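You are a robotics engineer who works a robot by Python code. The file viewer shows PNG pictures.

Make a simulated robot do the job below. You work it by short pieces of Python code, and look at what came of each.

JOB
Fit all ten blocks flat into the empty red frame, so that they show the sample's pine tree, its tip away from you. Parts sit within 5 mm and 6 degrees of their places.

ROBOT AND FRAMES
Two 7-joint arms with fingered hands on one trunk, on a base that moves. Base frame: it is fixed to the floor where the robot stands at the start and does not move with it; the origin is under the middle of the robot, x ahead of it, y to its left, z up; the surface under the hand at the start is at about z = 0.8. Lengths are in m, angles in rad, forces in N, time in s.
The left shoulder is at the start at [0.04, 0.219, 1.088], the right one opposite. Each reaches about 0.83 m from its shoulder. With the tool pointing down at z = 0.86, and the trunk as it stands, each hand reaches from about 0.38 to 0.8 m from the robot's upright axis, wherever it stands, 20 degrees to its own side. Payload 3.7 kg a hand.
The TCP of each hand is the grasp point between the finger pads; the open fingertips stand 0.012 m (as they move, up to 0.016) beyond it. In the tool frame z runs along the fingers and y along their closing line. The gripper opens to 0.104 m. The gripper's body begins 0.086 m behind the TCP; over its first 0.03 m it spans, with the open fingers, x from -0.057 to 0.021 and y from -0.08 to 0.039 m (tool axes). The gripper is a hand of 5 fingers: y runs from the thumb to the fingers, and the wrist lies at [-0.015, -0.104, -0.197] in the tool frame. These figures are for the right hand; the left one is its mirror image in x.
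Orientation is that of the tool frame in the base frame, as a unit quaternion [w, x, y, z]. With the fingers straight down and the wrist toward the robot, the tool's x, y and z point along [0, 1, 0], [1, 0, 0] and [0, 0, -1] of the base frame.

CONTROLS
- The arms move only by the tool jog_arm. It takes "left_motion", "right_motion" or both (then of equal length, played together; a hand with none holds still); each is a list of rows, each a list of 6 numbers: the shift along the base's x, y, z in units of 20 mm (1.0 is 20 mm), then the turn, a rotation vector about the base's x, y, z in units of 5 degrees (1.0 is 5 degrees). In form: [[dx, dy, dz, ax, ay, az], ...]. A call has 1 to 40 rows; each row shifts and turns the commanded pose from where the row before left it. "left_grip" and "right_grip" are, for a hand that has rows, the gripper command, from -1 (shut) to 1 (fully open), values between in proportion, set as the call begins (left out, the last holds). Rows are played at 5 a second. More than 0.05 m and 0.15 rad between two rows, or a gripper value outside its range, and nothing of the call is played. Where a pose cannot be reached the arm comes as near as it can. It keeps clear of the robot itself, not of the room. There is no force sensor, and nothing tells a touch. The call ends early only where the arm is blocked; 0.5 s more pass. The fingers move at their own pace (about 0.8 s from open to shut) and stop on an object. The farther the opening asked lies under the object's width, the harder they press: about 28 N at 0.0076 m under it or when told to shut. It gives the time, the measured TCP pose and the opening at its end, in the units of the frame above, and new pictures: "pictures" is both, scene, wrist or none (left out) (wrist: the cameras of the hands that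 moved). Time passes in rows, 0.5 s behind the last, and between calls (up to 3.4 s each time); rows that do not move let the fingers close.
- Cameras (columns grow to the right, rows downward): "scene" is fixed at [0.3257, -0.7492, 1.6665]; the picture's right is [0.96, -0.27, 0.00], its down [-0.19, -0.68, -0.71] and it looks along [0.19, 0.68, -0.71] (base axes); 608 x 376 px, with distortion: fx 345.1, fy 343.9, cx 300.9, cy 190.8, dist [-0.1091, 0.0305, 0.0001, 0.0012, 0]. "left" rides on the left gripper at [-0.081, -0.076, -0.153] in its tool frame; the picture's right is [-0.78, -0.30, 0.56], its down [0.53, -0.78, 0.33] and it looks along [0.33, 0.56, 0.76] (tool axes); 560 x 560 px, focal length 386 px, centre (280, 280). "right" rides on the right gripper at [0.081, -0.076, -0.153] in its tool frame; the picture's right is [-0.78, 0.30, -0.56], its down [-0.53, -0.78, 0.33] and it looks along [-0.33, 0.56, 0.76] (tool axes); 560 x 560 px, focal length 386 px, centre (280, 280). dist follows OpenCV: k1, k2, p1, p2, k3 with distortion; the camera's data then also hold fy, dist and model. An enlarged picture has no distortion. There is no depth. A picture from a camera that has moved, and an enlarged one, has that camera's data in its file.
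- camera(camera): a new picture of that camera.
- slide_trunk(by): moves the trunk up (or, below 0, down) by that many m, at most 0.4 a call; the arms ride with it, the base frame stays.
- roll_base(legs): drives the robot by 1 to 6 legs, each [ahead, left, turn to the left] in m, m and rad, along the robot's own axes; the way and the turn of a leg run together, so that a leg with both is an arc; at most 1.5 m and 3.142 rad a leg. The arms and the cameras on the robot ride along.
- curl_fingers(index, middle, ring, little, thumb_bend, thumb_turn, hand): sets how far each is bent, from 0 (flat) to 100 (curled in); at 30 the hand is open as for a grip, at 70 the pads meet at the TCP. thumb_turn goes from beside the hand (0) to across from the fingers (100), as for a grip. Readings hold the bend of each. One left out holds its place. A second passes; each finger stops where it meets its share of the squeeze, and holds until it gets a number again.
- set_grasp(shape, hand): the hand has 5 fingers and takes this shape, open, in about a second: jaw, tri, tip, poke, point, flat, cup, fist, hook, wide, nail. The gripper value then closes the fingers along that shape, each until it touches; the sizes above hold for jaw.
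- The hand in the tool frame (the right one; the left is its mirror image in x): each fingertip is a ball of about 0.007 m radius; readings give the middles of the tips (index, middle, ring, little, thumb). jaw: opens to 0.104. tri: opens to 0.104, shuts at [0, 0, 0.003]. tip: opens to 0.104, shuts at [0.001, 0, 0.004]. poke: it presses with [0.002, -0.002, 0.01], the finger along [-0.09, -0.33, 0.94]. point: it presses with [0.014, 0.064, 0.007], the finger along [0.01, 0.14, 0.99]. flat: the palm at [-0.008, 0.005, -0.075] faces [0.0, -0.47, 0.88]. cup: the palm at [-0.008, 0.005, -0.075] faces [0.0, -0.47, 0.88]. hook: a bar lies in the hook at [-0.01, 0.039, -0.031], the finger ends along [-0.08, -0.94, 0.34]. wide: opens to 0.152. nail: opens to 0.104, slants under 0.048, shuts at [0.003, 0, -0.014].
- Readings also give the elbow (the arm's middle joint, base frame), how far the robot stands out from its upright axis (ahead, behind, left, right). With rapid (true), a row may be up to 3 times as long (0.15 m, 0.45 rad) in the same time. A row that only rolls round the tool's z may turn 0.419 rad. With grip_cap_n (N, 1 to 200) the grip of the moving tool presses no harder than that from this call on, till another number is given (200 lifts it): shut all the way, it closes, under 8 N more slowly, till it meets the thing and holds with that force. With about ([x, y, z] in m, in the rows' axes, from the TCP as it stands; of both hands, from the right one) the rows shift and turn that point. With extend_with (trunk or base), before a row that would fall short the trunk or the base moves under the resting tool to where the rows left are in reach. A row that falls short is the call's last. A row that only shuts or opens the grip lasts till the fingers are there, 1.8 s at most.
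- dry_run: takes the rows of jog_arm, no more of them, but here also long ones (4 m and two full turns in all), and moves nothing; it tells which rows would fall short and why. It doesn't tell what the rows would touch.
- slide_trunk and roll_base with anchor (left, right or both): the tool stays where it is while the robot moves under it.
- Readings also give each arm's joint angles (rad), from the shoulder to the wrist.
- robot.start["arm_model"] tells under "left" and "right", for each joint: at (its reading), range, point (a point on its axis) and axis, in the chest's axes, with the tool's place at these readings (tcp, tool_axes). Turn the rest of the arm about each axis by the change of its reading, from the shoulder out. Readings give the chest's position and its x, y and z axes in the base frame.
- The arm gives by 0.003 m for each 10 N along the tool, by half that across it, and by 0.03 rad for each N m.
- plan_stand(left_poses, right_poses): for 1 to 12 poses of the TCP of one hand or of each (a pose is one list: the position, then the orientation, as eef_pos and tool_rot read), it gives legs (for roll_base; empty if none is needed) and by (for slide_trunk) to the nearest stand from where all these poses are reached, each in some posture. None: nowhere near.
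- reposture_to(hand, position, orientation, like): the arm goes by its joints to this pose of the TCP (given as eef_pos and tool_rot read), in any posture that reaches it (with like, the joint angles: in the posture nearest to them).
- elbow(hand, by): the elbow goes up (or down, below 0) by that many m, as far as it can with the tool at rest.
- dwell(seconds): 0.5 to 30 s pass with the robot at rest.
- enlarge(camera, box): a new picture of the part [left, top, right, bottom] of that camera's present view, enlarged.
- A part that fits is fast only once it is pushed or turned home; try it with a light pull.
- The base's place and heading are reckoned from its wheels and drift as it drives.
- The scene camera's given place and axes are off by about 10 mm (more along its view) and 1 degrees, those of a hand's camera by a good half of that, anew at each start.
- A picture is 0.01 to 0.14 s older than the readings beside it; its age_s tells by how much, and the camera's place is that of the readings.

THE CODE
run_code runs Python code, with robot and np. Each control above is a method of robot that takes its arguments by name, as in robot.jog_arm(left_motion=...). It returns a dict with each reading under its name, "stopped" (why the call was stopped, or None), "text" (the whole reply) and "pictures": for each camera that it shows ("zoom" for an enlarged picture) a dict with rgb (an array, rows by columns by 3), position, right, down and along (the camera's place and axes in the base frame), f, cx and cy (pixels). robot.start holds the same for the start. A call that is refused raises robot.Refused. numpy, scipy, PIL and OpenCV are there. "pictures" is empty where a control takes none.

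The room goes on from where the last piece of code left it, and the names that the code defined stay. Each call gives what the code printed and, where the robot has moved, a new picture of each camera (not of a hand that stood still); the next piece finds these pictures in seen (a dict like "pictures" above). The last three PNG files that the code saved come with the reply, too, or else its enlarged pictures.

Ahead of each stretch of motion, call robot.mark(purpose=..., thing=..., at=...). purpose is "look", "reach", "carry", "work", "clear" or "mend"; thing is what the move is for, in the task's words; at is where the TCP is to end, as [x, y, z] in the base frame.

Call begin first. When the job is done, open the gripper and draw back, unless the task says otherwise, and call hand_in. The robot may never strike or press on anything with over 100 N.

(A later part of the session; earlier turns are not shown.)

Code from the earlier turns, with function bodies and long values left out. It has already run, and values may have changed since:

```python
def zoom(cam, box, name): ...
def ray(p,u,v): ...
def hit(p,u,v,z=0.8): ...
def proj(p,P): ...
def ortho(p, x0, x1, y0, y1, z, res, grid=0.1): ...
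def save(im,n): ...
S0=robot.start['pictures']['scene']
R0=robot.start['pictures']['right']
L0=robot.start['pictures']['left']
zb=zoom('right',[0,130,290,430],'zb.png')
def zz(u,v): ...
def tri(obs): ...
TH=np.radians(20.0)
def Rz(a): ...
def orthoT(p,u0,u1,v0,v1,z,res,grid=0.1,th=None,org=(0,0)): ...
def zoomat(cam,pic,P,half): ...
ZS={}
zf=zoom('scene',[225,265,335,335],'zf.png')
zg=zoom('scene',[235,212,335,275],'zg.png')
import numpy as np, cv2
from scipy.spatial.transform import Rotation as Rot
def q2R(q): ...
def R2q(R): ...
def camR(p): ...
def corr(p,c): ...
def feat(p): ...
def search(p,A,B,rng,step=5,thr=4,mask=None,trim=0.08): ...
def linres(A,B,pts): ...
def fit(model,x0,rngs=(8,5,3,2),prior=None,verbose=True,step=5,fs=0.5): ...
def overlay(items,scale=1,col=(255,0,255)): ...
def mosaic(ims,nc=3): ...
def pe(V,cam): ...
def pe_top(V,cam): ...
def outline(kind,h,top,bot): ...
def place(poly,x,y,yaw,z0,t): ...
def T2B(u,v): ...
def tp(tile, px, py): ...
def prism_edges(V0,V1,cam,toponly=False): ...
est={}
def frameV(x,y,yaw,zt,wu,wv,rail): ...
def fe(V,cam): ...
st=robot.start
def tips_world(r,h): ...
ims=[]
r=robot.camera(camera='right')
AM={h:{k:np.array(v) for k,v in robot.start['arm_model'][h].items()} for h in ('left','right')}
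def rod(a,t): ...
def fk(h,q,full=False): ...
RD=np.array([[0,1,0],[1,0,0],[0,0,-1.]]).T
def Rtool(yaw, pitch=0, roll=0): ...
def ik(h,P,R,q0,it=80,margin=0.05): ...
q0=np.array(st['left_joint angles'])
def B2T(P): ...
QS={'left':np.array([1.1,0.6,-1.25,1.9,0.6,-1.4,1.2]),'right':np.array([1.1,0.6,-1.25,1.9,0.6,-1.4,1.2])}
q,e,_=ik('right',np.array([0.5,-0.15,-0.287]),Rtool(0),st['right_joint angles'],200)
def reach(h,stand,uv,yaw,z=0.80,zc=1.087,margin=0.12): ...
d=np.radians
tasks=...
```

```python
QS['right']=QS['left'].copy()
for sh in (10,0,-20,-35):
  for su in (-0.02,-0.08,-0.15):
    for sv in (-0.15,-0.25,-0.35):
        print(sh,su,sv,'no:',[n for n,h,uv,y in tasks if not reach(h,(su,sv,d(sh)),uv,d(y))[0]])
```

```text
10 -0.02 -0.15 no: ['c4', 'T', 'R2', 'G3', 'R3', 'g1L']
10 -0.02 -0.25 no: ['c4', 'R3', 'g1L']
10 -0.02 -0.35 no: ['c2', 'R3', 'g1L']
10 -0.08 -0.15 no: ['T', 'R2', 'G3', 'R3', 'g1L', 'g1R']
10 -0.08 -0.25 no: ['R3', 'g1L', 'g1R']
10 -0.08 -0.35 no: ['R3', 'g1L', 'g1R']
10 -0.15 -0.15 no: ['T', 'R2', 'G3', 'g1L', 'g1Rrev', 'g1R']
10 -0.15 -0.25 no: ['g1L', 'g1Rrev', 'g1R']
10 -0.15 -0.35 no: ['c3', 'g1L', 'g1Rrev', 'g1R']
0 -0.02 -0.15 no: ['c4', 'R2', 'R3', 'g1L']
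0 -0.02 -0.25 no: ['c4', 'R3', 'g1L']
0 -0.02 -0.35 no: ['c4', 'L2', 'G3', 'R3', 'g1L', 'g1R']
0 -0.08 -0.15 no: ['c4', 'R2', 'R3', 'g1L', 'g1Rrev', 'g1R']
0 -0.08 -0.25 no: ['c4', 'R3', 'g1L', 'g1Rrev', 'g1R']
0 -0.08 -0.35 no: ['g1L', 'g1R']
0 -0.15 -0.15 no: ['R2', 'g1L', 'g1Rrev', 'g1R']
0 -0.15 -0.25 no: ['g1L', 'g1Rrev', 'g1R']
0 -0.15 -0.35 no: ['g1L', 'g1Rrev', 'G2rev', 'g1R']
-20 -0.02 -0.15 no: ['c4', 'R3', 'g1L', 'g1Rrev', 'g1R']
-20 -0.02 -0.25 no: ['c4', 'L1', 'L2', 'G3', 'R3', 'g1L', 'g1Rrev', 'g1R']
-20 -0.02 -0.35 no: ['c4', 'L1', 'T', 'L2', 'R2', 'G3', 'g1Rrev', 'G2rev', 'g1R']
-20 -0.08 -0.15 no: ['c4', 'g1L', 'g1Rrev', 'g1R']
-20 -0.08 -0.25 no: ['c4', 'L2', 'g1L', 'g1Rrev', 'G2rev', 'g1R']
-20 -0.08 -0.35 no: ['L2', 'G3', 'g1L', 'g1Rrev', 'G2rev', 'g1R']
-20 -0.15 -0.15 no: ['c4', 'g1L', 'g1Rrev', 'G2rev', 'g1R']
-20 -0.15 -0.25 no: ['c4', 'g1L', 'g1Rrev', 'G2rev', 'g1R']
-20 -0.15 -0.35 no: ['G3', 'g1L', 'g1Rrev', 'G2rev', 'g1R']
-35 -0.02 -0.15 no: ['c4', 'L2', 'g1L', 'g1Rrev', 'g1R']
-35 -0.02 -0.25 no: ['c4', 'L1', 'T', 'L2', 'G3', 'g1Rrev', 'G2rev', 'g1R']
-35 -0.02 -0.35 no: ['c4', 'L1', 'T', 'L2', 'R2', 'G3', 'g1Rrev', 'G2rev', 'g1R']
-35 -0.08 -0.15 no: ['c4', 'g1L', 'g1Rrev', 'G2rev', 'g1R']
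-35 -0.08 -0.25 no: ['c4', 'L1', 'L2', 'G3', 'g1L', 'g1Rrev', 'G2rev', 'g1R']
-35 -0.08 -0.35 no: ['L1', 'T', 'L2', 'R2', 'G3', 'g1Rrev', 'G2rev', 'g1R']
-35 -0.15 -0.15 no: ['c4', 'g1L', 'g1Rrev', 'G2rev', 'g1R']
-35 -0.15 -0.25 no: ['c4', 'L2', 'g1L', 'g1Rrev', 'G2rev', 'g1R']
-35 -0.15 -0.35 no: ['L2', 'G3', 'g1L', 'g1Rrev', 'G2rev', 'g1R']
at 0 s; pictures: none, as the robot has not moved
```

```python
def R2ypr(R):
    M=R@RD.T  # Rz(yaw) Ry(-pitch) Rx(roll)
    a=Rot.from_matrix(M).as_euler('ZYX'); return np.array([a[0],-a[1],a[2]])
def pose_of(r,h): return np.r_[r[h+'_eef_pos'],R2ypr(q2R(r[h+'_tool_rot']))]
CMD={h:pose_of(robot.start,h) for h in ('left','right')}
for h in CMD: CMD[h][3:]=0
LAST=robot.start; LOG=[]
def curve(p0,wps,blend=0.05):
    W=[np.array(p0,float)]+[np.array(w,float) for w in wps]
    pts=[W[0]]
    def dist(a,b): return max(np.linalg.norm(a[:3]-b[:3]),0.3*np.linalg.norm(a[3:]-b[3:]),1e-9)
    def line(a,b): return [a+(b-a)*t for t in np.linspace(0,1,40)[1:]]
    cur=W[0]
    for i in range(1,len(W)-1):
        d0=dist(W[i-1],W[i]); d1=dist(W[i],W[i+1])
        a=W[i]+(W[i-1]-W[i])*min(blend/d0,0.5); b=W[i]+(W[i+1]-W[i])*min(blend/d1,0.5)
        pts+=line(cur,a)
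        pts+=[(1-t)**2*a+2*t*(1-t)*W[i]+t*t*b for t in np.linspace(0,1,30)[1:]]
        cur=b
    pts+=line(cur,W[-1]); return np.array(pts)
def timing(C,v,w,vend,vstart):
    ds=np.maximum(np.linalg.norm(np.diff(C[:,:3],axis=0),axis=1),np.linalg.norm(np.diff(C[:,3:],axis=0),axis=1)*v/w)+1e-9
    s=np.r_[0,np.cumsum(ds)]; sm=(s[1:]+s[:-1])/2; acc=0.012
    sp=np.minimum(v,np.minimum(np.sqrt(vstart**2+2*acc*sm),np.sqrt(vend**2+2*0.5*acc*(s[-1]-sm))))
    return np.r_[0,np.cumsum(ds/sp)]
def mkrows(C,t,n):
    tt=np.linspace(0,t[-1],n+1); Q=np.stack([np.interp(tt,t,C[:,k]) for k in range(6)],1)
    rows=[]
    for a,b in zip(Q[:-1],Q[1:]):
        rv=Rot.from_matrix(Rtool(*b[3:])@Rtool(*a[3:]).T).as_rotvec()
        rows.append([float(x) for x in np.r_[(b[:3]-a[:3])/0.02,np.degrees(rv)/5]])
    return rows,Q
def plan(paths,v=0.04,w=0.13,vend=0.004,vstart=0.008,blend=0.05,start=None):
    start=start or CMD
    Cs={h:curve(start[h],wp,blend) for h,wp in paths.items()}
    ts={h:timing(C,v,w,vend,vstart) for h,C in Cs.items()}
    n=max(1,int(np.ceil(max(t[-1] for t in ts.values()))))
    return {h:mkrows(Cs[h],ts[h],n) for h in Cs},n
def dry(paths,**k):
    pl,n=plan(paths,**k)
    if n>40:
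        Cs={h:curve(CMD[h],wp,k.get('blend',0.05)) for h,wp in paths.items()}
        pl={h:mkrows(C,timing(C,0.04,0.13,0.04,0.04),40) for h,C in Cs.items()}
    r=robot.dry_run(**{h+'_motion':pl[h][0] for h in pl}); print(n,'rows:',r['text']); return r
def rob(uv,yaw,z,stand=(-0.17,-0.29,0)):
    P=Rz(-stand[2])@np.array([uv[0]-stand[0],uv[1]-stand[1],0]); return np.r_[P[:2],z,d(yaw)-stand[2],0,0]
tk={n:(h,uv,y) for n,h,uv,y in tasks}
def W(n,z=0.8,**k): return rob(tk[n][1],tk[n][2],z,**k)
r=dry({'left':[W('c4',0.9),W('c4'),W('c4',0.88),W('L1',0.88),W('L1'),W('T'),W('R2'),W('G3')]})
print(r.keys())
r=dry({'left':[W('c3',0.9),W('c3'),W('c3',0.88),W('L2',0.88),W('L2')]})
r=dry({'right':[W('c2',0.9),W('c2'),W('c2',0.88),W('R3',0.88),W('R3')]})
s2=(-0.05,-0.29,0)
r=dry({'right':[W('g1Rrev',0.9,stand=s2),W('g1Rrev',stand=s2),W('g1Rrev',0.88,stand=s2),W('G2rev',0.88,stand=s2),W('G2rev',stand=s2)]})
s2=(-0.04,-0.33,d(-35))
r=dry({'left':[W('g1L',0.9,stand=s2),W('g1L',stand=s2)]})
```

```text
25 rows: every row is in reach
left fingertips at the last pose, as now bent (base frame): [[0.503, -0.011, 0.798], [0.504, 0.006, 0.797], [0.505, 0.023, 0.801], [0.502, 0.038, 0.82], [0.386, -0.005, 0.799]]
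dict_keys(['stopped', 'text', 'every row is in reach', 'left fingertips at the last pose, as now bent (base frame)', 'pictures'])
32 rows: every row is in reach
left fingertips at the last pose, as now bent (base frame): [[0.554, 0.064, 0.797], [0.555, 0.081, 0.796], [0.556, 0.098, 0.8], [0.553, 0.113, 0.819], [0.437, 0.07, 0.798]]
20 rows: every row is in reach
right fingertips at the last pose, as now bent (base frame): [[0.504, -0.085, 0.798], [0.505, -0.102, 0.797], [0.505, -0.119, 0.801], [0.503, -0.134, 0.82], [0.387, -0.091, 0.799]]
33 rows: every row is in reach
right fingertips at the last pose, as now bent (base frame): [[0.319, -0.011, 0.798], [0.317, 0.006, 0.797], [0.317, 0.023, 0.801], [0.319, 0.038, 0.82], [0.435, -0.005, 0.799]]
17 rows: every row is in reach
left fingertips at the last pose, as now bent (base frame): [[0.603, 0.183, 0.797], [0.62, 0.186, 0.796], [0.636, 0.188, 0.8], [0.651, 0.194, 0.819], [0.584, 0.299, 0.798]]
at 0 s; pictures: scene
```

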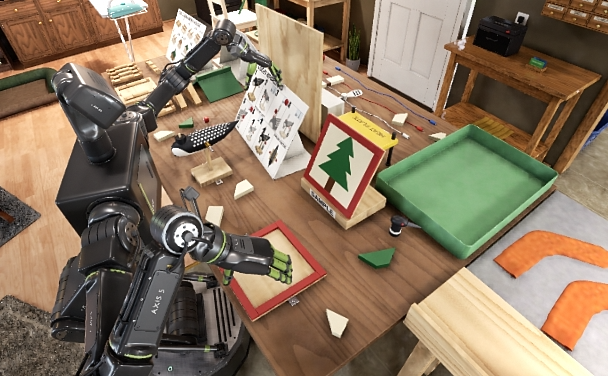

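```python
def fixpic(p):
    p=dict(p); p['cx']=p['cx']-0.5; p['cy']=p['cy']-0.5; return p
# check pixel convention: warp base picture into the zoom and look for a shift
a=fixpic(R0); b=fixpic(zb)
U,V=np.meshgrid(np.arange(560),np.arange(560))
D=b['along']+((U-b['cx'])/b['f'])[...,None]*b['right']+((V-b['cy'])/b['f'])[...,None]*b['down']
uv=proj(a,a['position']+D).astype(np.float32)
wv=cv2.remap(a['rgb'],uv[...,0],uv[...,1],cv2.INTER_CUBIC)
print(cv2.phaseCorrelate(wv[20:540,20:540,0].astype(float),b['rgb'][20:540,20:540,0].astype(float),cv2.createHanningWindow((520,520),cv2.CV_64F)))
STAND=0
def log(r,tag=''):
    global LAST
    LAST=r
    e=dict(r=r,cmd={h:CMD[h].copy() for h in CMD},stand=STAND,tag=tag,pics={k:[fixpic(v)] for k,v in r['pictures'].items()})
    LOG.append(e); return e
def snap(cam,P=None,half=70):
    e=LOG[-1]
    if cam not in e['pics']: e['pics'][cam]=[fixpic(robot.camera(camera=cam)['pictures'][cam])]
    if P is None: return e['pics'][cam][0]
    z=fixpic(zoomat(cam,e['pics'][cam][0],P,half)); e['pics'][cam].append(z); return z
log(robot.start,'start')
for h in ('left','right'): snap('scene',robot.start[h+'_eef_pos'],32)
TIPZ0={h:[snap(h,tips_world(st,h)[k],55) for k in (0,4)] for h in ('left','right')}
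BASE=np.array([0.,0.,0.])
def show(r):
    print('t',r['t'],'stopped',r['stopped'],'base',r['robot x, y, heading'],'chest z',r['chest position'][2])
    for h in ('left','right'):
        p=pose_of(r,h); e=p-CMD[h]; e[3]=(e[3]+np.pi)%(2*np.pi)-np.pi
        print(' ',h,p[:3].round(4),np.degrees(p[3:]).round(1),'err mm',(e[:3]*1000).round(1),'deg',np.degrees(e[3:]).round(2),'w',r[h+'_grip_width'],'elbow',r[h+'_elbow'],'q',np.round(r[h+'_joint angles'],2).tolist())
def leg_to(cur,goal):
    th=goal[2]-cur[2]; D=(Rz(-cur[2])@np.r_[np.array(goal[:2])-cur[:2],0])[:2]
    if abs(th)>1e-4:
        Vm=np.array([[np.sin(th),-(1-np.cos(th))],[1-np.cos(th),np.sin(th)]])/th; D=np.linalg.solve(Vm,D)
    return [float(D[0]),float(D[1]),float(th)]
def drive(goals,tag=''):
    global BASE,STAND
    legs=[];cur=BASE
    for g in goals: legs.append(leg_to(cur,g)); cur=np.array(g,float)
    r=robot.roll_base(legs=legs)
    nb=np.array(r['robot x, y, heading'],float)
    nb[2]=nb[2]+2*np.pi*np.round((cur[2]-nb[2])/(2*np.pi))
    for h in CMD:
        loc=Rz(-BASE[2])@(CMD[h][:3]-[BASE[0],BASE[1],0])
        CMD[h][:3]=Rz(nb[2])@loc+[nb[0],nb[1],0]; CMD[h][3]+=nb[2]-BASE[2]
    BASE=nb; STAND+=1; log(r,tag); print('goal',np.round(cur,4)); show(r); return r
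def TS(u,v,hd=0): return np.r_[T2B(u,v),TH+d(hd)]
robot.mark(purpose='reach',thing='cream block for the far left corner',at=[*T2B(0.255,-0.035),0.80])
r=drive([TS(-0.17,-0.29)],'standA')
print(r['text'])
```

```text
((-0.1968801424084745, 0.001457018434564361), 0.9070208317432618)
goal [-0.0606 -0.3307  0.3491]
t 2.7 stopped None base [-0.0597, -0.3357, 0.347] chest z 1.0879
  left [0.2659 0.1891 1.0806] [20. -0.  0.] err mm [-3.4  2.3 -0.8] deg [ 0.16 -0.    0.  ] w 0.1037 elbow [-0.0649, 0.2034, 1.094] q [1.52, 1.16, -0.84, 1.72, 1.32, -1.68, 0.45]
  right [ 0.3733 -0.5645  1.0654] [20.  -0.2  0. ] err mm [-0.9  1.6  0.7] deg [ 0.07 -0.16  0.03] w 0.1035 elbow [0.1766, -0.8177, 1.0799] q [0.23, 1.5, 0.57, 2.25, 1.61, -1.73, 0.65]
t: 2.7
left_eef_pos: [0.2659, 0.1891, 1.0806]
left_tool_rot: [0.0, 0.573, 0.819, 0.0]
left_grip_width: 0.1037
left_shape: jaw
left_bend: [30.0, 30.0, 30.0, 30.0, 30.0, 97.0]
left_fingertips: [[-0.0058, 0.0577, 0.0028], [0.0109, 0.0587, 0.0038], [0.028, 0.0601, 0.0001], [0.043, 0.0571, -0.019], [-0.0003, -0.0584, 0.0024]]
left_joint angles: [1.522, 1.159, -0.845, 1.716, 1.325, -1.681, 0.447]
left_elbow: [-0.0649, 0.2034, 1.094]
right_eef_pos: [0.3733, -0.5645, 1.0654]
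right_tool_rot: [-0.001, 0.574, 0.819, -0.001]
right_grip_width: 0.1035
right_shape: jaw
right_bend: [30.0, 30.0, 30.0, 30.0, 30.0, 97.0]
right_fingertips: [[0.0061, 0.0577, 0.0032], [-0.0115, 0.0583, 0.0037], [-0.028, 0.0591, 0.0004], [-0.0431, 0.0566, -0.0184], [-0.0001, -0.0591, 0.0018]]
right_joint angles: [0.227, 1.496, 0.567, 2.248, 1.611, -1.73, 0.646]
right_elbow: [0.1766, -0.8177, 1.0799]
trunk travel left (down, up): [-0.325, 0.146]
robot x, y, heading: [-0.0597, -0.3357, 0.347]
stands out: [0.562, 0.387, 0.575, 0.605]
chest position: [-0.06, -0.3361, 1.0879]
chest axes: [[0.9395, 0.3424, -0.0003], [-0.3424, 0.9395, 0.0007], [0.0005, -0.0006, 1.0]]
at 3 s; pictures: scene, right, left, 043_zoom.png, 044_zoom.png, 045_zoom.png
```

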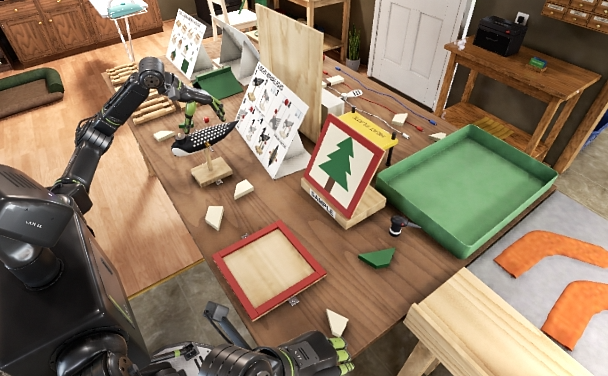

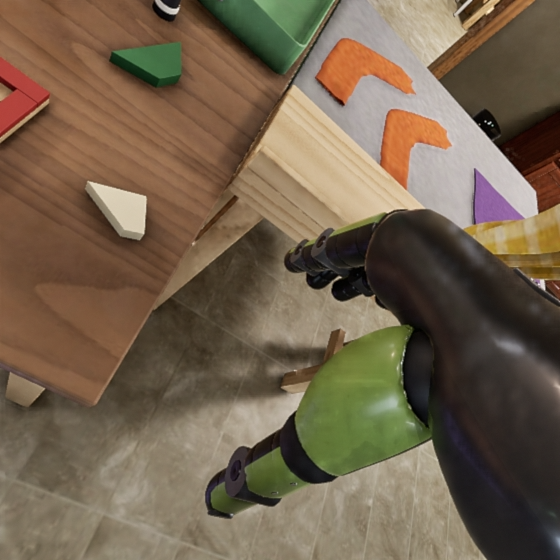

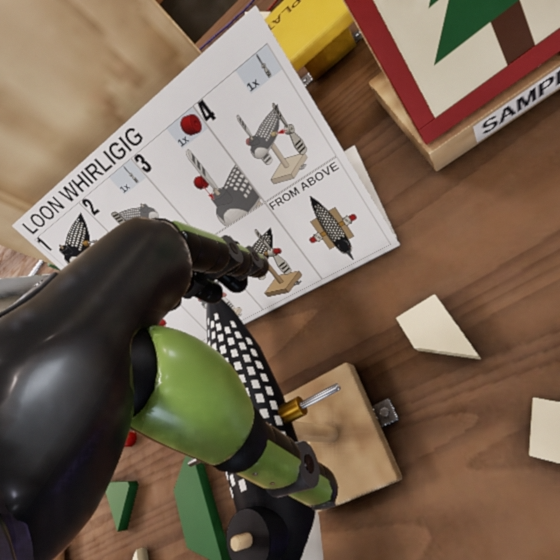

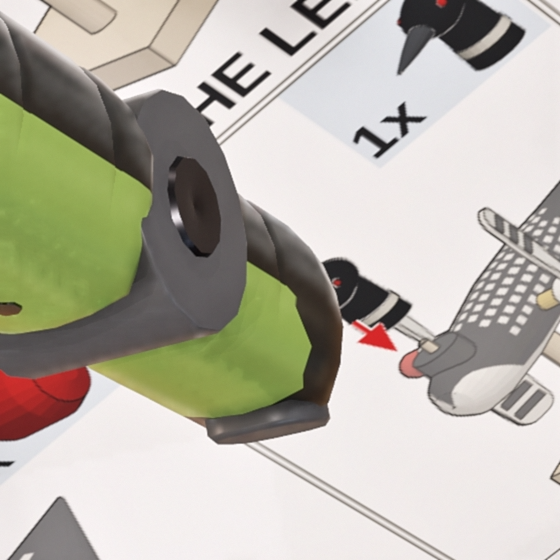

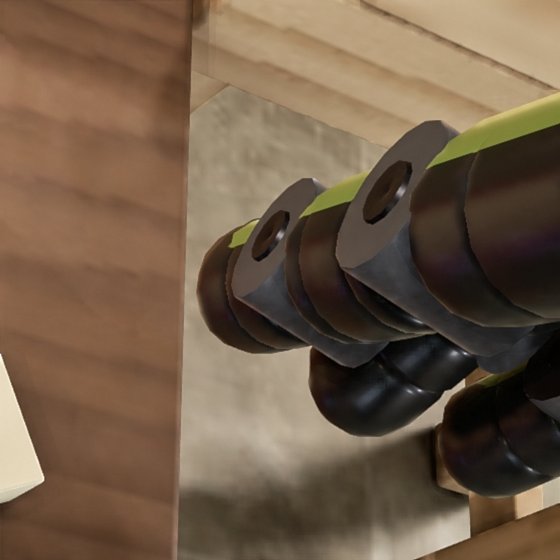

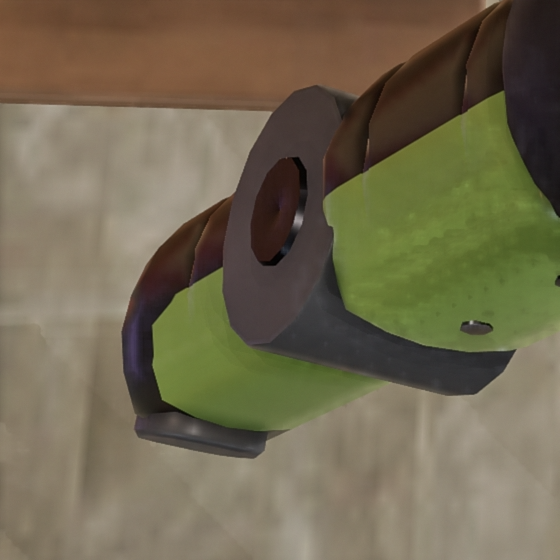

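```python
S0=fixpic(S0)
for n in ZS: ZS[n]=fixpic(ZS[n])
def P3(u,v,z=0.795): return np.r_[T2B(u,v),z]
ZS['frame']=snap('scene',P3(0.30,-0.296),56)
ZS['c4']=snap('scene',P3(0.255,-0.035),32)
snap('scene',LAST['left_eef_pos'],32)
Lp=snap('left'); Rp=snap('right')
a=snap('left',P3(0.36,0.46),110); snap('left',P3(0.40,0.03),70); snap('right',P3(0.35,-0.56),70); snap('right',P3(0.58,-0.47),70)
save(orthoT(a,0.15,0.55,0.25,0.7,0.795,0.0005,0.05),'a1.png')
save(a['rgb'],'a2.png')
save(mosaic([ZS['frame']['rgb'],ZS['c4']['rgb']]),'a3.png')
```

```text
at 3 s; pictures: a1.png, a2.png, a3.png
```

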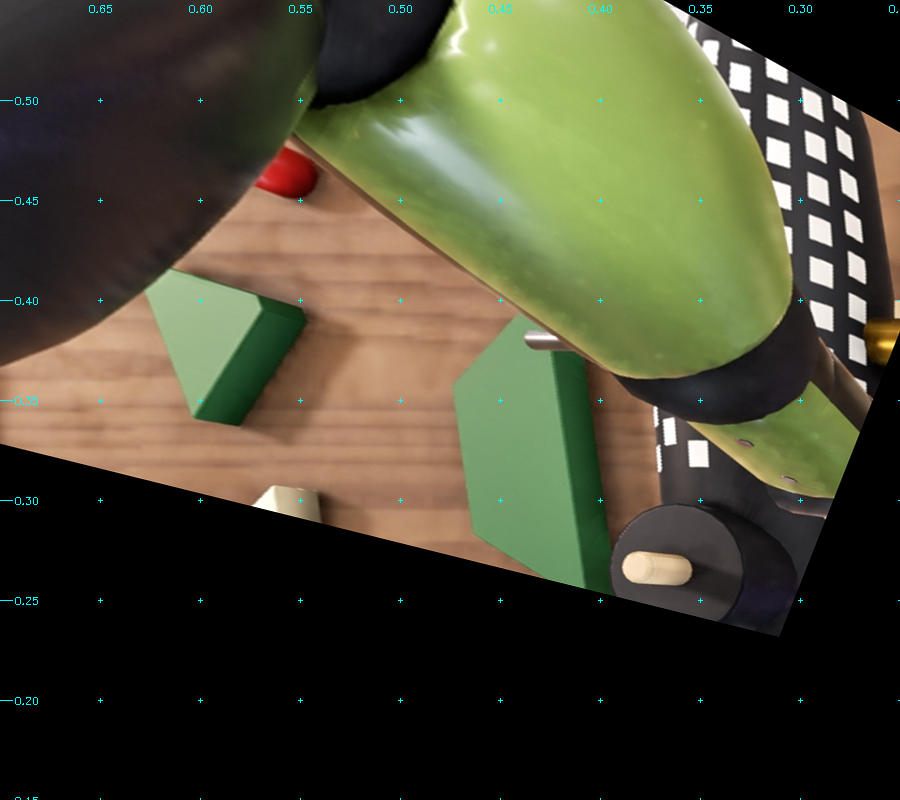

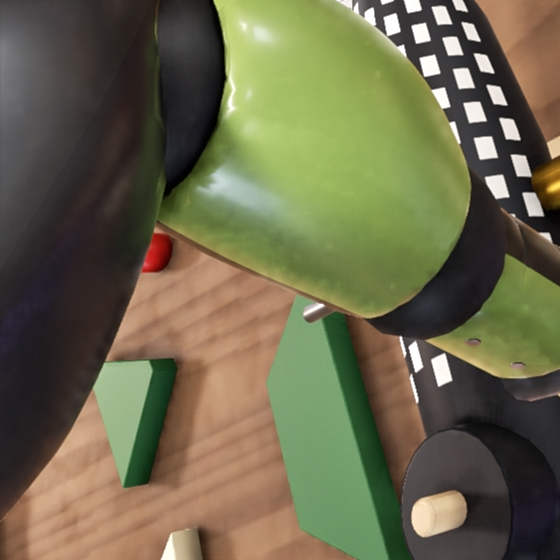

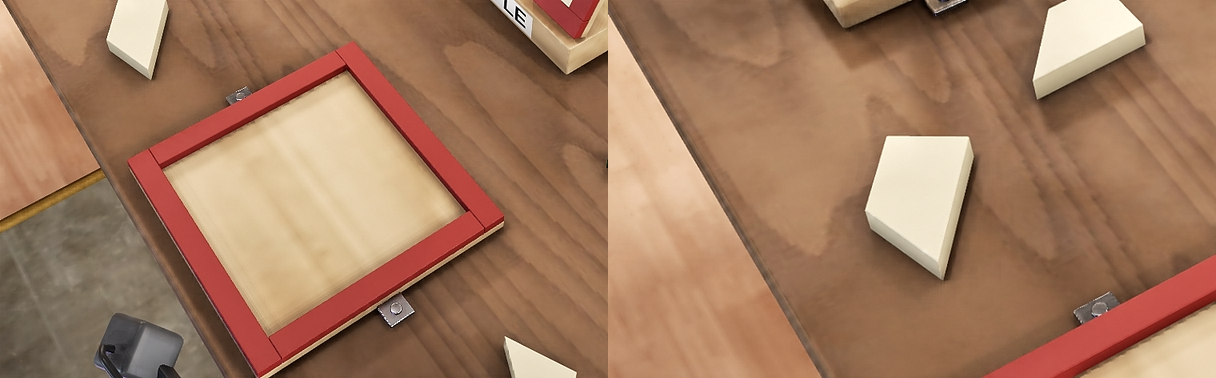

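```python
lib2=r'''
PAR={}; PRI={}
def setp(n,v,s,mean=None):
    PAR[n]=np.array(v,float).ravel(); PRI[n]=(PAR[n].copy() if mean is None else np.array(mean,float),np.broadcast_to(np.array(s,float),PAR[n].shape).copy())
KIND=dict(L1=('L','C1'),R1=('R','C1'),L2=('L','C2'),R2=('R','C2'),L3=('L','C3'),R3=('R','C3'),T=('G','T'),G2=('G','G2'),G3=('G','G3'),S=('G','S'))
def poly_of(b,P=None):
    P=P or PAR; k,s=KIND[b]; return outline(k,P['ht'][0],*P['d'+s])
def base_of(o): return o.split('@')[0]
def obj_deps(o):
    b=base_of(o)
    if b=='F': return ['o'+o,'fd','zt']
    return ['o'+o,'ht','d'+KIND[b][1],'zt']+(['fd'] if '@f' in o else [])
def objV(o,P=None):
    """world vertices. 'X@f..' lies in the frame, 'X@h..' is free in 6 dof"""
    P=P or PAR; b=base_of(o); x=P['o'+o]; zt=P['zt'][0]
    if b=='F':
        wu,wv,rail,zf,zr=P['fd']; V=frameV(x[0],x[1],x[2],zt+zr,wu,wv,rail)
        return np.vstack([V,V-[0,0,zr-zf],V[4:]-[0,0,zr]])
    if len(x)==3: return place(poly_of(b,P),x[0],x[1],x[2],zt+(P['fd'][3] if '@f' in o else 0),P['ht'][1])
    V=place(poly_of(b,P),0,0,0,0,P['ht'][1])
    return V@(Rz(x[2])@Rot.from_rotvec([x[4],x[5],0]).as_matrix()).T+[x[0],x[1],x[3]]
def frame_edges(V,cam):
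    E=[]; c=V[:4].mean(0)
    for i in range(4):
        j=(i+1)%4; m=(V[i]+V[j])/2; n=(m-c)/np.linalg.norm(m-c)
        dd=cam['position']-m; vi=-n@dd/np.linalg.norm(dd)
        mo=(V[4+i]+V[4+j])/2; dd=cam['position']-mo; vo=n@dd/np.linalg.norm(dd)
        if vi<0 or vi>0.25: E.append((i,j))
        if vi>0.25: E.append((8+i,8+j))
        if vo<0 or vo>0.25: E.append((4+i,4+j))
        if vo>0.25: E+= [(12+i,12+j),(16+i,16+j)]
    return E
def edges_of(o): return frame_edges if base_of(o)=='F' else pe
def cam_deps(v):
    i,cam=v['i'],v['cam']
    return ['c'+cam] if cam=='scene' else ['c'+cam,'n%s%d'%(cam,i),'s%d'%LOG[i]['stand']]
def ensure(v):
    i,cam=v['i'],v['cam']
    if cam!='scene':
        n='n%s%d'%(cam,i)
        if n not in PAR: setp(n,np.zeros(6),[.0006]*3+[.0012]*3)
        s='s%d'%LOG[i]['stand']
        if s not in PAR:
            prev=[k for k in range(LOG[i]['stand']) if 's%d'%k in PAR]
            setp(s,PAR['s%d'%prev[-1]] if prev else np.zeros(3),[.03,.03,.03])
def s2w(s,X): return np.asarray(X)@Rz(s[2]).T+[s[0],s[1],0]
def w2s(s,X): return (np.asarray(X)-[s[0],s[1],0])@Rz(s[2])
def camW(v,P=None):
    P=P or PAR; cam=v['cam']
    if cam=='scene': return corr(v['pic'],P['cscene'])
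    q=corr(v['pic'],P['c'+cam]+P['n%s%d'%(cam,v['i'])]); s=P['s%d'%LOG[v['i']]['stand']]; R=Rz(s[2])
    q['position']=s2w(s,q['position'])
    for k in ('right','down','along'): q[k]=R@q[k]
    return q
def view(i,cam,pic):
    v=dict(i=i%len(LOG),cam=cam,pic=pic); ensure(v); feat(pic); return v
def coarse(pic,cam,V,ef,R=30):
    F=feat(pic); h,w=F.shape[1:]
    if '_g' not in pic: pic['_g']=(np.stack([cv2.Sobel(f,cv2.CV_32F,1,0)/8 for f in F]),np.stack([cv2.Sobel(f,cv2.CV_32F,0,1)/8 for f in F]))
    gx,gy=pic['_g']; uv=proj(cam,V); sc=np.zeros((2*R+1,2*R+1)); dep=(V-cam['position'])@cam['along']
    for a,b in ef(V,cam):
        if min(dep[a],dep[b])<0.02: continue
        L=np.linalg.norm(uv[b]-uv[a])
        if L<5 or L>3000: continue
        t=(uv[b]-uv[a])/L; n=np.array([-t[1],t[0]])
        G=np.sqrt(((gx*n[0]+gy*n[1])**2).sum(0))-np.sqrt(((gx*t[0]+gy*t[1])**2).sum(0)); G=np.clip(G,0,15)
        if pic.get('mask') is not None: G=G*~pic['mask']
        G=np.pad(cv2.GaussianBlur(G.astype(np.float32),(0,0),1.5),2*R)
        for s in np.arange(2,L,4):
            x,y=np.round(uv[a]+t*s).astype(int)+2*R
            if R<=x<w+3*R and R<=y<h+3*R: sc+=G[y-R:y+R+1,x-R:x+R+1]
    y,x=np.unravel_index(sc.argmax(),sc.shape); return np.array([x-R,y-R],float)
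def lines_from(obs,minn=4):
    out=[]
    for a,b,pts,A,B in obs:
        r=linres(A,B,pts); k=abs(r)<1.5
        if k.sum()<minn: continue
        for th in (1.0,0.6,0.5):
            c=pts[k].mean(0); t=np.linalg.svd(pts[k]-c)[2][0]; rr=(pts-c)@[-t[1],t[0]]; k2=(abs(rr)<th)&(abs(r)<2.5)
            if k2.sum()<minn: break
            k=k2
        else:
            s=(pts[k]-c)@t
            if k.sum()<0.3*len(pts): continue
            sd=s.std(); m=s.mean()
            out.append((a,b,np.array([c+t*(m-sd),c+t*(m+sd)]),np.sqrt(0.2**2+0.5**2/k.sum())))
    return out
OBS=[]
def measure(v,o,R=30,ef=None,add=True,rngs=(7,4,2.5,2),quiet=False):
    pic=v['pic']; cam=camW(v); V=objV(o); ef=ef or edges_of(o); c=V.mean(0)
    sh=coarse(pic,cam,V,ef,R) if R else np.zeros(2)
    dep=(c-cam['position'])@cam['along']; d0=(sh[0]*cam['right']+sh[1]*cam['down'])*dep/cam['f']
    def model(x): return [(pic,cam,(V-c)@Rot.from_rotvec(x[3:6]).as_matrix().T+c+x[:3],ef)]
    x0=np.r_[d0,0,0,0]
    try: x=fit(model,x0,rngs=rngs,prior=lambda x:(x-x0)/np.array([.005,.005,.005,.01,.01,.04]),verbose=False,step=4)
    except ValueError: print('no edges',o); return None
    uv=proj(cam,model(x)[0][2])
    L=lines_from([(a,b,pts,uv[a],uv[b]) for _,a,b,pts in fit.obs])
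    ob=dict(v=v,o=o,L=L)
    if not quiet: print(v['cam'],v['i'],o,'shift',sh,'lines',len(L),'inl %.2f'%np.mean(abs(fit.r)<1))
    if add and L: OBS.append(ob)
    return ob
def ob_res(ob,P):
    if 'fn' in ob: return ob['fn'](P)
    uv=proj(camW(ob['v'],P),objV(ob['o'],P))
    return np.concatenate([linres(uv[a],uv[b],pts)/s for a,b,pts,s in ob['L']])
def ob_deps(ob): return ob['deps'] if 'fn' in ob else cam_deps(ob['v'])+obj_deps(ob['o'])
def solve(obs=None,free=None,it=8,c0=30):
    obs=OBS if obs is None else obs
    names=[]
    for ob in obs:
        for n in ob_deps(ob):
            if n not in names and (free is None or free(n)): names.append(n)
    obs=[ob for ob in obs if any(n in names for n in ob_deps(ob))]
    off={};N=0
    for n in names: off[n]=N; N+=len(PAR[n])
    for k in range(it):
        cc=max(2.0,c0*0.4**k)
        Hh=np.zeros((N,N)); g=np.zeros(N); allr=[]
        for n in names:
            m,s=PRI[n]; i=np.arange(off[n],off[n]+len(m)); Hh[i,i]+=1/s**2; g[i]+=(PAR[n]-m)/s**2
        for ob in obs:
            r=ob_res(ob,PAR); cols=[];J=[]
            for n in dict.fromkeys(ob_deps(ob)):
                if n not in off: continue
                for j in range(len(PAR[n])):
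                    PAR[n][j]+=1e-6; J.append((ob_res(ob,PAR)-r)/1e-6); PAR[n][j]-=1e-6; cols.append(off[n]+j)
            J=np.array(J).T; w=1/(1+(r/cc)**2) if not ob.get('hard') else np.ones(len(r))
            Hh[np.ix_(cols,cols)]+=J.T@(J*w[:,None]); g[cols]+=J.T@(w*r); allr.append(r); ob['r']=r
        dx=-np.linalg.solve(Hh,g)
        for n in names: PAR[n]+=dx[off[n]:off[n]+len(PAR[n])]
    C=np.linalg.inv(Hh); solve.sd={n:np.sqrt(np.diag(C))[off[n]:off[n]+len(PAR[n])] for n in names}
    r=np.concatenate(allr); print('solve: res',len(r),'median %.2f'%np.median(abs(r)),'>4: %.2f'%np.mean(abs(r)>4))
def rep(*ns):
    for n in ns: print(n,(PAR[n]*1000).round(1),'+-',(solve.sd.get(n,np.zeros(1))*1000).round(1))
def draw(obs,scale=1):
    out={}
    for ob in obs:
        if ob is None or 'fn' in ob: continue
        pic=ob['v']['pic']; k=id(pic['rgb'])
        if k not in out: out[k]=cv2.resize(pic['rgb'],None,fx=scale,fy=scale,interpolation=cv2.INTER_CUBIC)
        cam=camW(ob['v']); V=objV(ob['o']); uv=((proj(cam,V)+.5)*scale-.5)*16
        for a,b in edges_of(ob['o'])(V,cam):
            if np.abs(uv[[a,b]]).max()<1e6: cv2.line(out[k],tuple(int(t) for t in uv[a]),tuple(int(t) for t in uv[b]),(255,0,255),1,cv2.LINE_AA,4)
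        for a,b,pts,s in ob['L']:
            for p in pts: cv2.circle(out[k],tuple(int(t) for t in ((p+.5)*scale-.5)*16),40,(0,255,255),-1,cv2.LINE_AA,4)
    return list(out.values())
'''
open('lib2.py','w').write(lib2); exec(lib2)
setp('cscene',np.zeros(6),[.01,.01,.02,.017,.017,.017]); setp('cleft',np.zeros(6),[.005,.005,.008,.01,.01,.01]); setp('cright',np.zeros(6),[.005,.005,.008,.01,.01,.01])
setp('s1',np.zeros(3),1e-6); setp('s0',np.zeros(3),[.01,.01,.015])
setp('zt',[0.7775],0.03); setp('ht',[0.0502,0.0178],[0.002,0.001])
for n,v in dict(C1=(.099,.059),C2=(.0802,.0402),C3=(.0635,.022),T=(.005,.0835),G2=(.041,.1216),G3=(.075,.158),S=(.2015,.2015)).items(): setp('d'+n,v,0.004)
setp('fd',[.2055,.2055,.022,.006,.014],[.005,.005,.003,.003,.003])
NM=dict(c2='R3',c3='L2',c5='R2',c7='R1',g1='G2',g6='T')
for n,b in NM.items(): setp('o'+b,est[n][:3],[.1,.1,.3])
setp('oL1',[*tp('c4',134,555),d(-36+20)],[.1,.1,.3]); setp('oF',[*T2B(0.3015,-0.296),d(19.3)],[.1,.1,.3]); setp('oG3',[*T2B(0.325,0.443),d(98+20)],[.1,.1,.3])
ob=[]
for n,b in NM.items(): ob.append(measure(view(0,'scene',ZS[n]),b,R=6))
ob.append(measure(view(1,'scene',ZS['c4']),'L1',R=10)); ob.append(measure(view(1,'scene',ZS['frame']),'F',R=10))
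ob.append(measure(view(0,'scene',fixpic(zf)),'F',R=10)); ob.append(measure(view(0,'scene',fixpic(zg)),'F',R=10))
solve(free=lambda n:n[0]=='o' or n in('fd',))
save(mosaic(draw(ob[6:]),2),'b1.png')
ob=[]
v=view(0,'right',LOG[0]['pics']['right'][0]); ob+=[measure(v,b) for b in ('R3','G2','F')]
v=view(1,'right',LOG[1]['pics']['right'][0]); ob+=[measure(v,b) for b in ('R3','G2')]
v=view(1,'left',LOG[1]['pics']['left'][0]); ob+=[measure(v,b) for b in ('L2','L1','T','G3')]
solve(); rep('cscene','cleft','cright','s0','zt','ht','fd','dC1','dC2','dC3','dG2')
save(mosaic(draw(ob),3),'b2.png')
```

```text
scene 0 R3 shift [0. 0.] lines 6 inl 0.99
scene 0 L2 shift [0. 1.] lines 7 inl 1.00
scene 0 R2 shift [0. 1.] lines 8 inl 1.00
scene 0 R1 shift [0. 1.] lines 7 inl 1.00
scene 0 G2 shift [0. 1.] lines 7 inl 1.00
scene 0 T shift [0. 1.] lines 6 inl 1.00
scene 1 L1 shift [-3. -4.] lines 8 inl 0.99
scene 1 F shift [0. 0.] lines 11 inl 0.90
scene 0 F shift [-1. -1.] lines 7 inl 0.75
scene 0 F shift [ 0. -1.] lines 7 inl 0.90
solve: res 148 median 0.71 >4: 0.04
right 0 R3 shift [-2.  3.] lines 4 inl 0.96
right 0 G2 shift [-2. -2.] lines 5 inl 1.00
right 0 F shift [-6.  0.] lines 5 inl 1.00
right 1 R3 shift [-13.  -5.] lines 6 inl 1.00
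right 1 G2 shift [-10. -11.] lines 6 inl 0.98
left 1 L2 shift [-3. 16.] lines 5 inl 0.98
left 1 L1 shift [ 0. 22.] lines 2 inl 0.86
left 1 T shift [-15.  18.] lines 4 inl 0.97
left 1 G3 shift [0. 0.] lines 5 inl 0.94
solve: res 232 median 0.36 >4: 0.00
cscene [ -1.   -0.9  -5.8   3.2 -12.6   5.7] +- [4.9 3.8 6.3 0.9 4.1 4.1]
cleft [-2.5 -0.3 -0.8  7.8  7.5 -5.3] +- [4.1 4.  5.2 6.3 4.3 4.6]
cright [ 0.   2.2  5.7 -4.6  6.  -7.1] +- [3.9 3.9 4.9 3.6 2.8 4.6]
s0 [-2.   3.6  1.8] +- [2.1 2.6 2.1]
zt [788.4] +- [5.9]
ht [50.1 17.4] +- [0.4 0.2]
fd [204.7 204.6  22.    8.5  17.4] +- [1.5 1.5 0.2 0.3 0.3]
dC1 [96.7 58.7] +- [0.8 0.5]
dC2 [80.2 40.2] +- [0.6 0.4]
dC3 [64.3 22. ] +- [0.5 0.2]
dG2 [ 40.1 120.2] +- [0.4 0.9]
at 3 s; pictures: b1.png, b2.png
```

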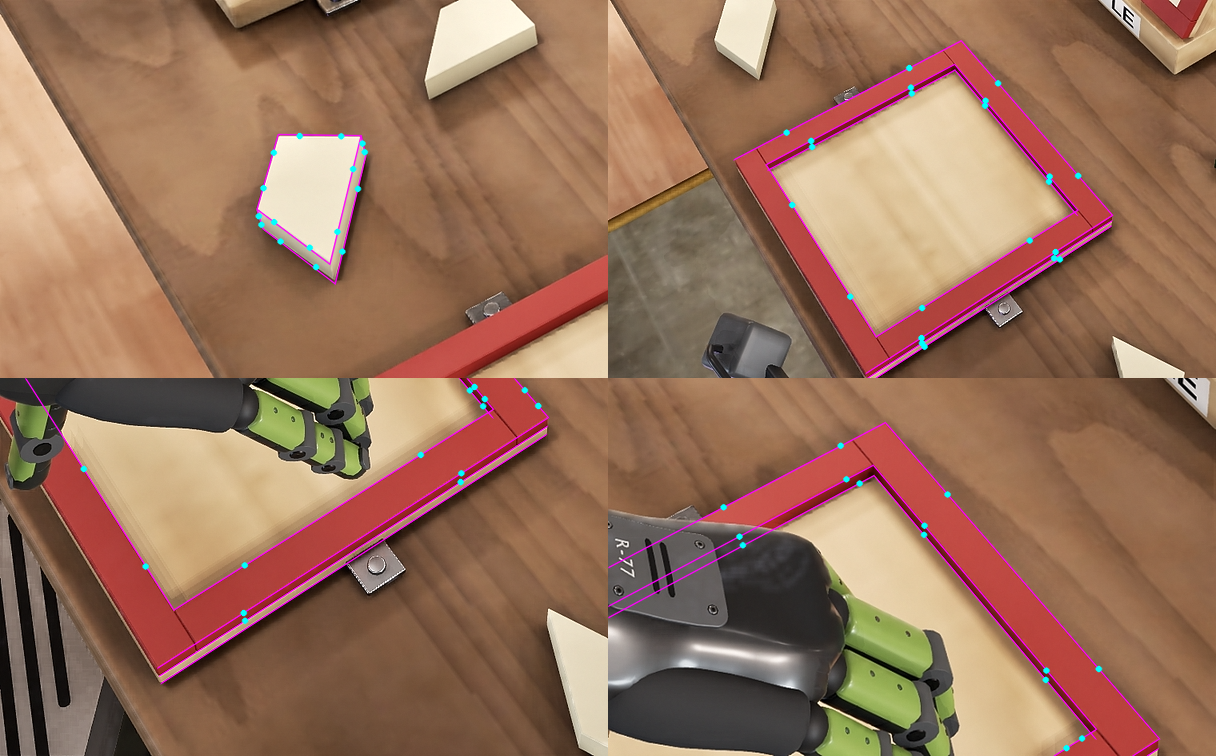

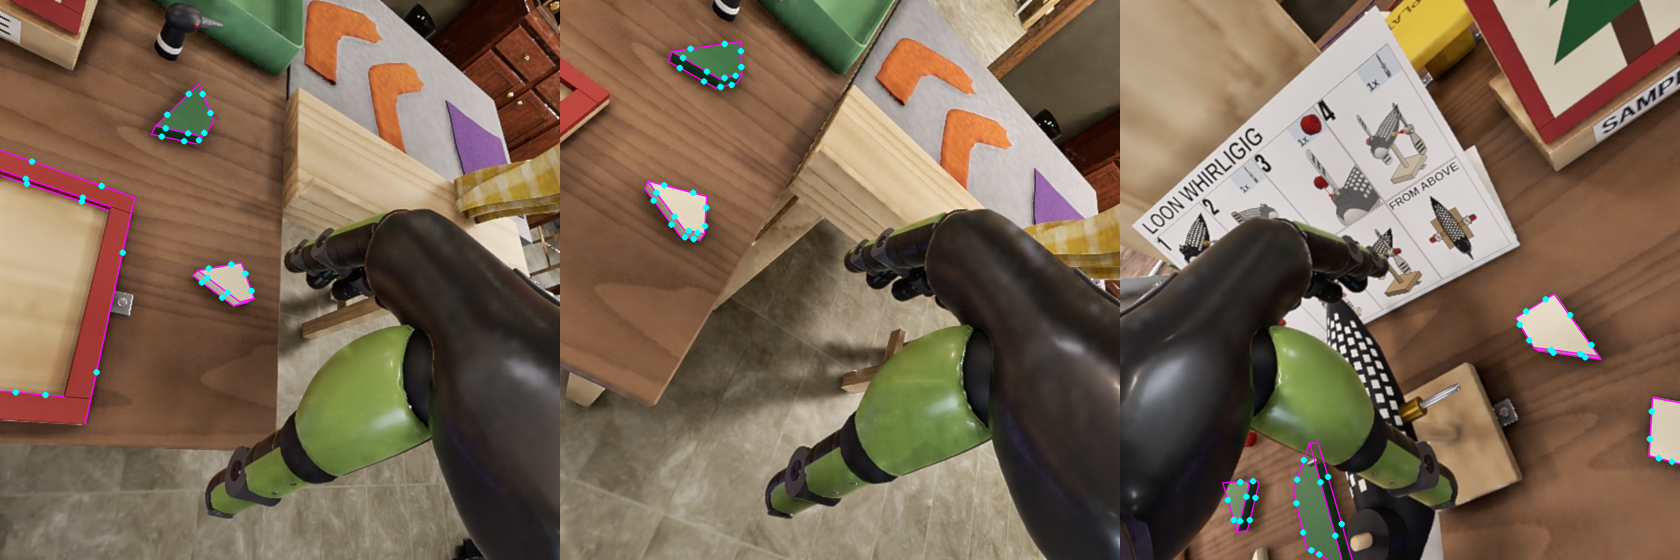

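```python
def gripval(wd): return float(np.clip(2*wd/0.104-1,-1,1))
def go(paths,grip=None,tag='',cap=None,pre=0,post=0,pics='none',**k):
    pl,n=plan(paths,**k)
    kw={}
    for h in pl: kw[h+'_motion']=[[0.]*6]*pre+pl[h][0]+[[0.]*6]*post
    if grip:
        for h,wd in grip.items(): kw[h+'_grip']=gripval(wd)
    if cap: kw['grip_cap_n']=cap
    assert n+pre+post<=40, n
    r=robot.jog_arm(pictures=pics,**kw)
    for h in pl: CMD[h]=pl[h][1][-1].copy()
    log(r,tag); print(tag,n,'rows'); show(r)
    if r['stopped'] or 'short' in r['text']: print(r['text'])
    return r
def curS():
    s='s%d'%STAND
    if s not in PAR: ensure(dict(i=len(LOG)-1,cam='left'))
    return PAR[s]
def W2C(p):
    s=curS(); p=np.array(p,float); return np.r_[w2s(s,p[:3]),p[3]-s[2],p[4:]]
def near_yaw(y,ref): return y+2*np.pi*np.round((ref-y)/(2*np.pi))
def on_block(o,b,dz,rev=False,a=0):
    """world TCP pose over block o: b to the left of its origin, dz over its top"""
    x=PAR['o'+o]; V=objV(o); top=V[len(V)//2:,2].mean()
    return np.r_[np.r_[x[:2],top+dz]+Rz(x[2])@[a,b,0],x[2]+(np.pi if rev else 0),0,0]
# re-zero the commanded pose on the two readings so far
for h in CMD:
    p=pose_of(LAST,h); CMD[h][:3]=0.5*(CMD[h][:3]+p[:3])+0.25*(p[:3]-CMD[h][:3]); CMD[h][3]=0.3492
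BASE[2]=0.3492
g=W2C(on_block('L1',-0.038,0.065)); print(g, B2T(g))
robot.mark(purpose='reach',thing='cream block for the far left corner',at=[float(g[0]),float(g[1]),0.81])
r=robot.set_grasp(shape='tri',hand='left'); log(r,'tri'); print(r['left_fingertips'],r['left_bend'],r['left_grip_width'])
r=go({'left':[g]},grip={'left':0.075},tag='pre L1')
print(r['left_fingertips'],r['left_bend'])
```

```text
[ 0.23243854  0.06646545  0.87079408 -0.2916318   0.          0.        ] [ 0.24115331 -0.01704157  0.        ]
[[-0.0094, 0.057, 0.0032], [0.0089, 0.0588, 0.003], [0.0266, -0.0071, -0.0501], [0.0371, -0.0087, -0.0551], [-0.0003, -0.0584, 0.0024]] [31.0, 30.0, 92.0, 92.0, 30.0, 97.0] 0.1021
pre L1 10 rows
t 6.0 stopped None base [-0.0598, -0.3357, 0.347] chest z 1.0877
  left [0.2322 0.0678 0.8734] [-16.7   0.2   0.1] err mm [-0.2  1.3  2.6] deg [-0.03  0.23  0.12] w 0.0767 elbow [-0.1432, 0.1998, 1.0576] q [0.95, 1.4, -0.96, 2.15, 1.43, -0.97, 0.09]
  right [ 0.3737 -0.564   1.0637] [20.  -0.1 -0.1] err mm [ 0.2  0.9 -1.5] deg [-0.06 -0.09 -0.07] w 0.1035 elbow [0.1766, -0.8177, 1.0799] q [0.23, 1.5, 0.57, 2.25, 1.61, -1.73, 0.65]
[[-0.0094, 0.0453, 0.0041], [0.0092, 0.0447, 0.0042], [0.0246, -0.007, -0.0556], [0.0364, -0.0077, -0.0626], [-0.0002, -0.0459, 0.003]] [41.0, 41.0, 95.0, 96.0, 39.0, 99.0]
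at 6 s; pictures: scene, left
```

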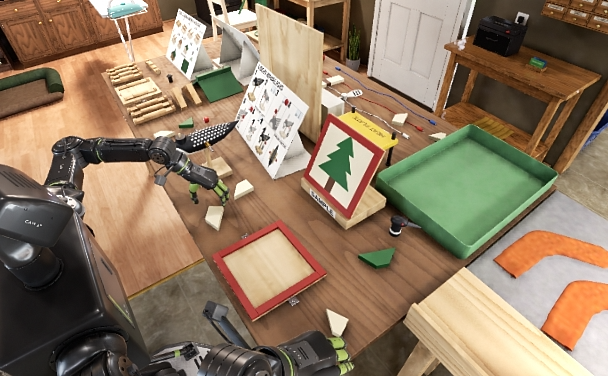

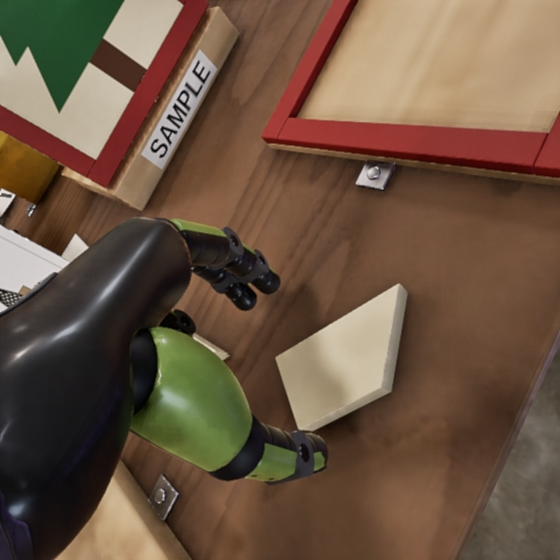

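```python
MOUNT={'left':(np.array([-0.081,-0.076,-0.153]),None),'right':(np.array([0.081,-0.076,-0.153]),None)}
for i,e in enumerate(LOG):
    for h in ('left','right'):
        if h in e['pics'] or i==len(LOG)-1:
            p=e['pics'][h][0] if h in e['pics'] else snap(h); r=e['r']; R=q2R(r[h+'_tool_rot'])
            Pf,Rf=fk(h,r[h+'_joint angles']); CA=np.array(r['chest axes']).T; Pf=CA@Pf+r['chest position']; Rf=CA@Rf
            print(i,h,'cam in tool',(R.T@(p['position']-r[h+'_eef_pos'])*1000).round(1),'via fk',(Rf.T@(p['position']-Pf)*1000).round(1),'along',(R.T@p['along']).round(4),(Rf.T@p['along']).round(4),p['age_s'])
r=LAST; Wt=tips_world(r,'left')
sz=snap('scene',r['left_eef_pos']-np.array([0,0,0.02]),32)
lz=snap('left',(Wt[0]+Wt[1])/2,45); lt=snap('left',Wt[4],45)
v=view(-1,'left',snap('left')); ob=[measure(v,b) for b in ('L1','F')]
solve(); rep('cscene','cleft','zt','ht','fd')
def drawtips(v,h,scale=1,r=None):
    r=r or LOG[v['i']]['r']; Wt=s2w(PAR['s%d'%LOG[v['i']]['stand']],tips_world(r,h)); cam=camW(v)
    im=cv2.resize(v['pic']['rgb'],None,fx=scale,fy=scale,interpolation=cv2.INTER_CUBIC)
    for w in Wt[[0,1,4]]:
        u=(proj(cam,w)+.5)*scale-.5; dd=(w-cam['position'])@cam['along']
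        cv2.circle(im,tuple(int(t) for t in u*16),int(16*scale*0.007*cam['f']/dd),(255,0,255),1,cv2.LINE_AA,4)
    return im
save(drawtips(view(-1,'scene',sz),'left',3),'c1.png')
save(mosaic([drawtips(view(-1,'left',lz),'left'),drawtips(view(-1,'left',lt),'left'),draw(ob)[0]]),'c2.png')
```

```text
0 left cam in tool [ -80.5  -76.9 -153.6] via fk [ -81.   -76.1 -152.7] along [0.3344 0.5556 0.7612] [0.3346 0.5564 0.7605] 0.039
0 right cam in tool [  82.8  -76.  -153.8] via fk [  82.4  -76.3 -152.8] along [-0.3345  0.5538  0.7625] [-0.3324  0.5555  0.7622] 0.02
1 left cam in tool [ -81.7  -76.9 -154.1] via fk [ -80.3  -76.5 -152.2] along [0.3346 0.5561 0.7608] [0.3345 0.5581 0.7594] 0.042
1 right cam in tool [  80.8  -76.6 -153.2] via fk [  81.4  -76.3 -153.1] along [-0.3333  0.5565  0.7611] [-0.3341  0.5558  0.7612] 0.023
3 left cam in tool [ -82.   -75.5 -151.3] via fk [ -80.9  -74.1 -151.3] along [0.334  0.5548 0.7621] [0.3346 0.5534 0.7628] 0.025
3 right cam in tool [  81.2  -76.9 -154.4] via fk [  80.8  -75.  -152.2] along [-0.3347  0.5564  0.7606] [-0.3354  0.5565  0.7602] 0.039
left 3 L1 shift [ -6. -12.] lines 6 inl 0.98
left 3 F shift [-3. -8.] lines 8 inl 0.99
solve: res 260 median 0.38 >4: 0.01
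cscene [ -0.7   1.1  -3.1   3.3 -15.4   3.9] +- [4.3 3.4 5.  0.8 3.4 3.3]
cleft [ 4.  -1.6 -7.9  6.   7.  -6.9] +- [2.6 2.  3.6 3.  2.2 3.7]
zt [795.6] +- [4.6]
ht [49.6 17.2] +- [0.2 0.1]
fd [202.3 202.3  21.7   8.3  17.1] +- [0.8 0.8 0.1 0.2 0.2]
at 6 s; pictures: c1.png, c2.png
```

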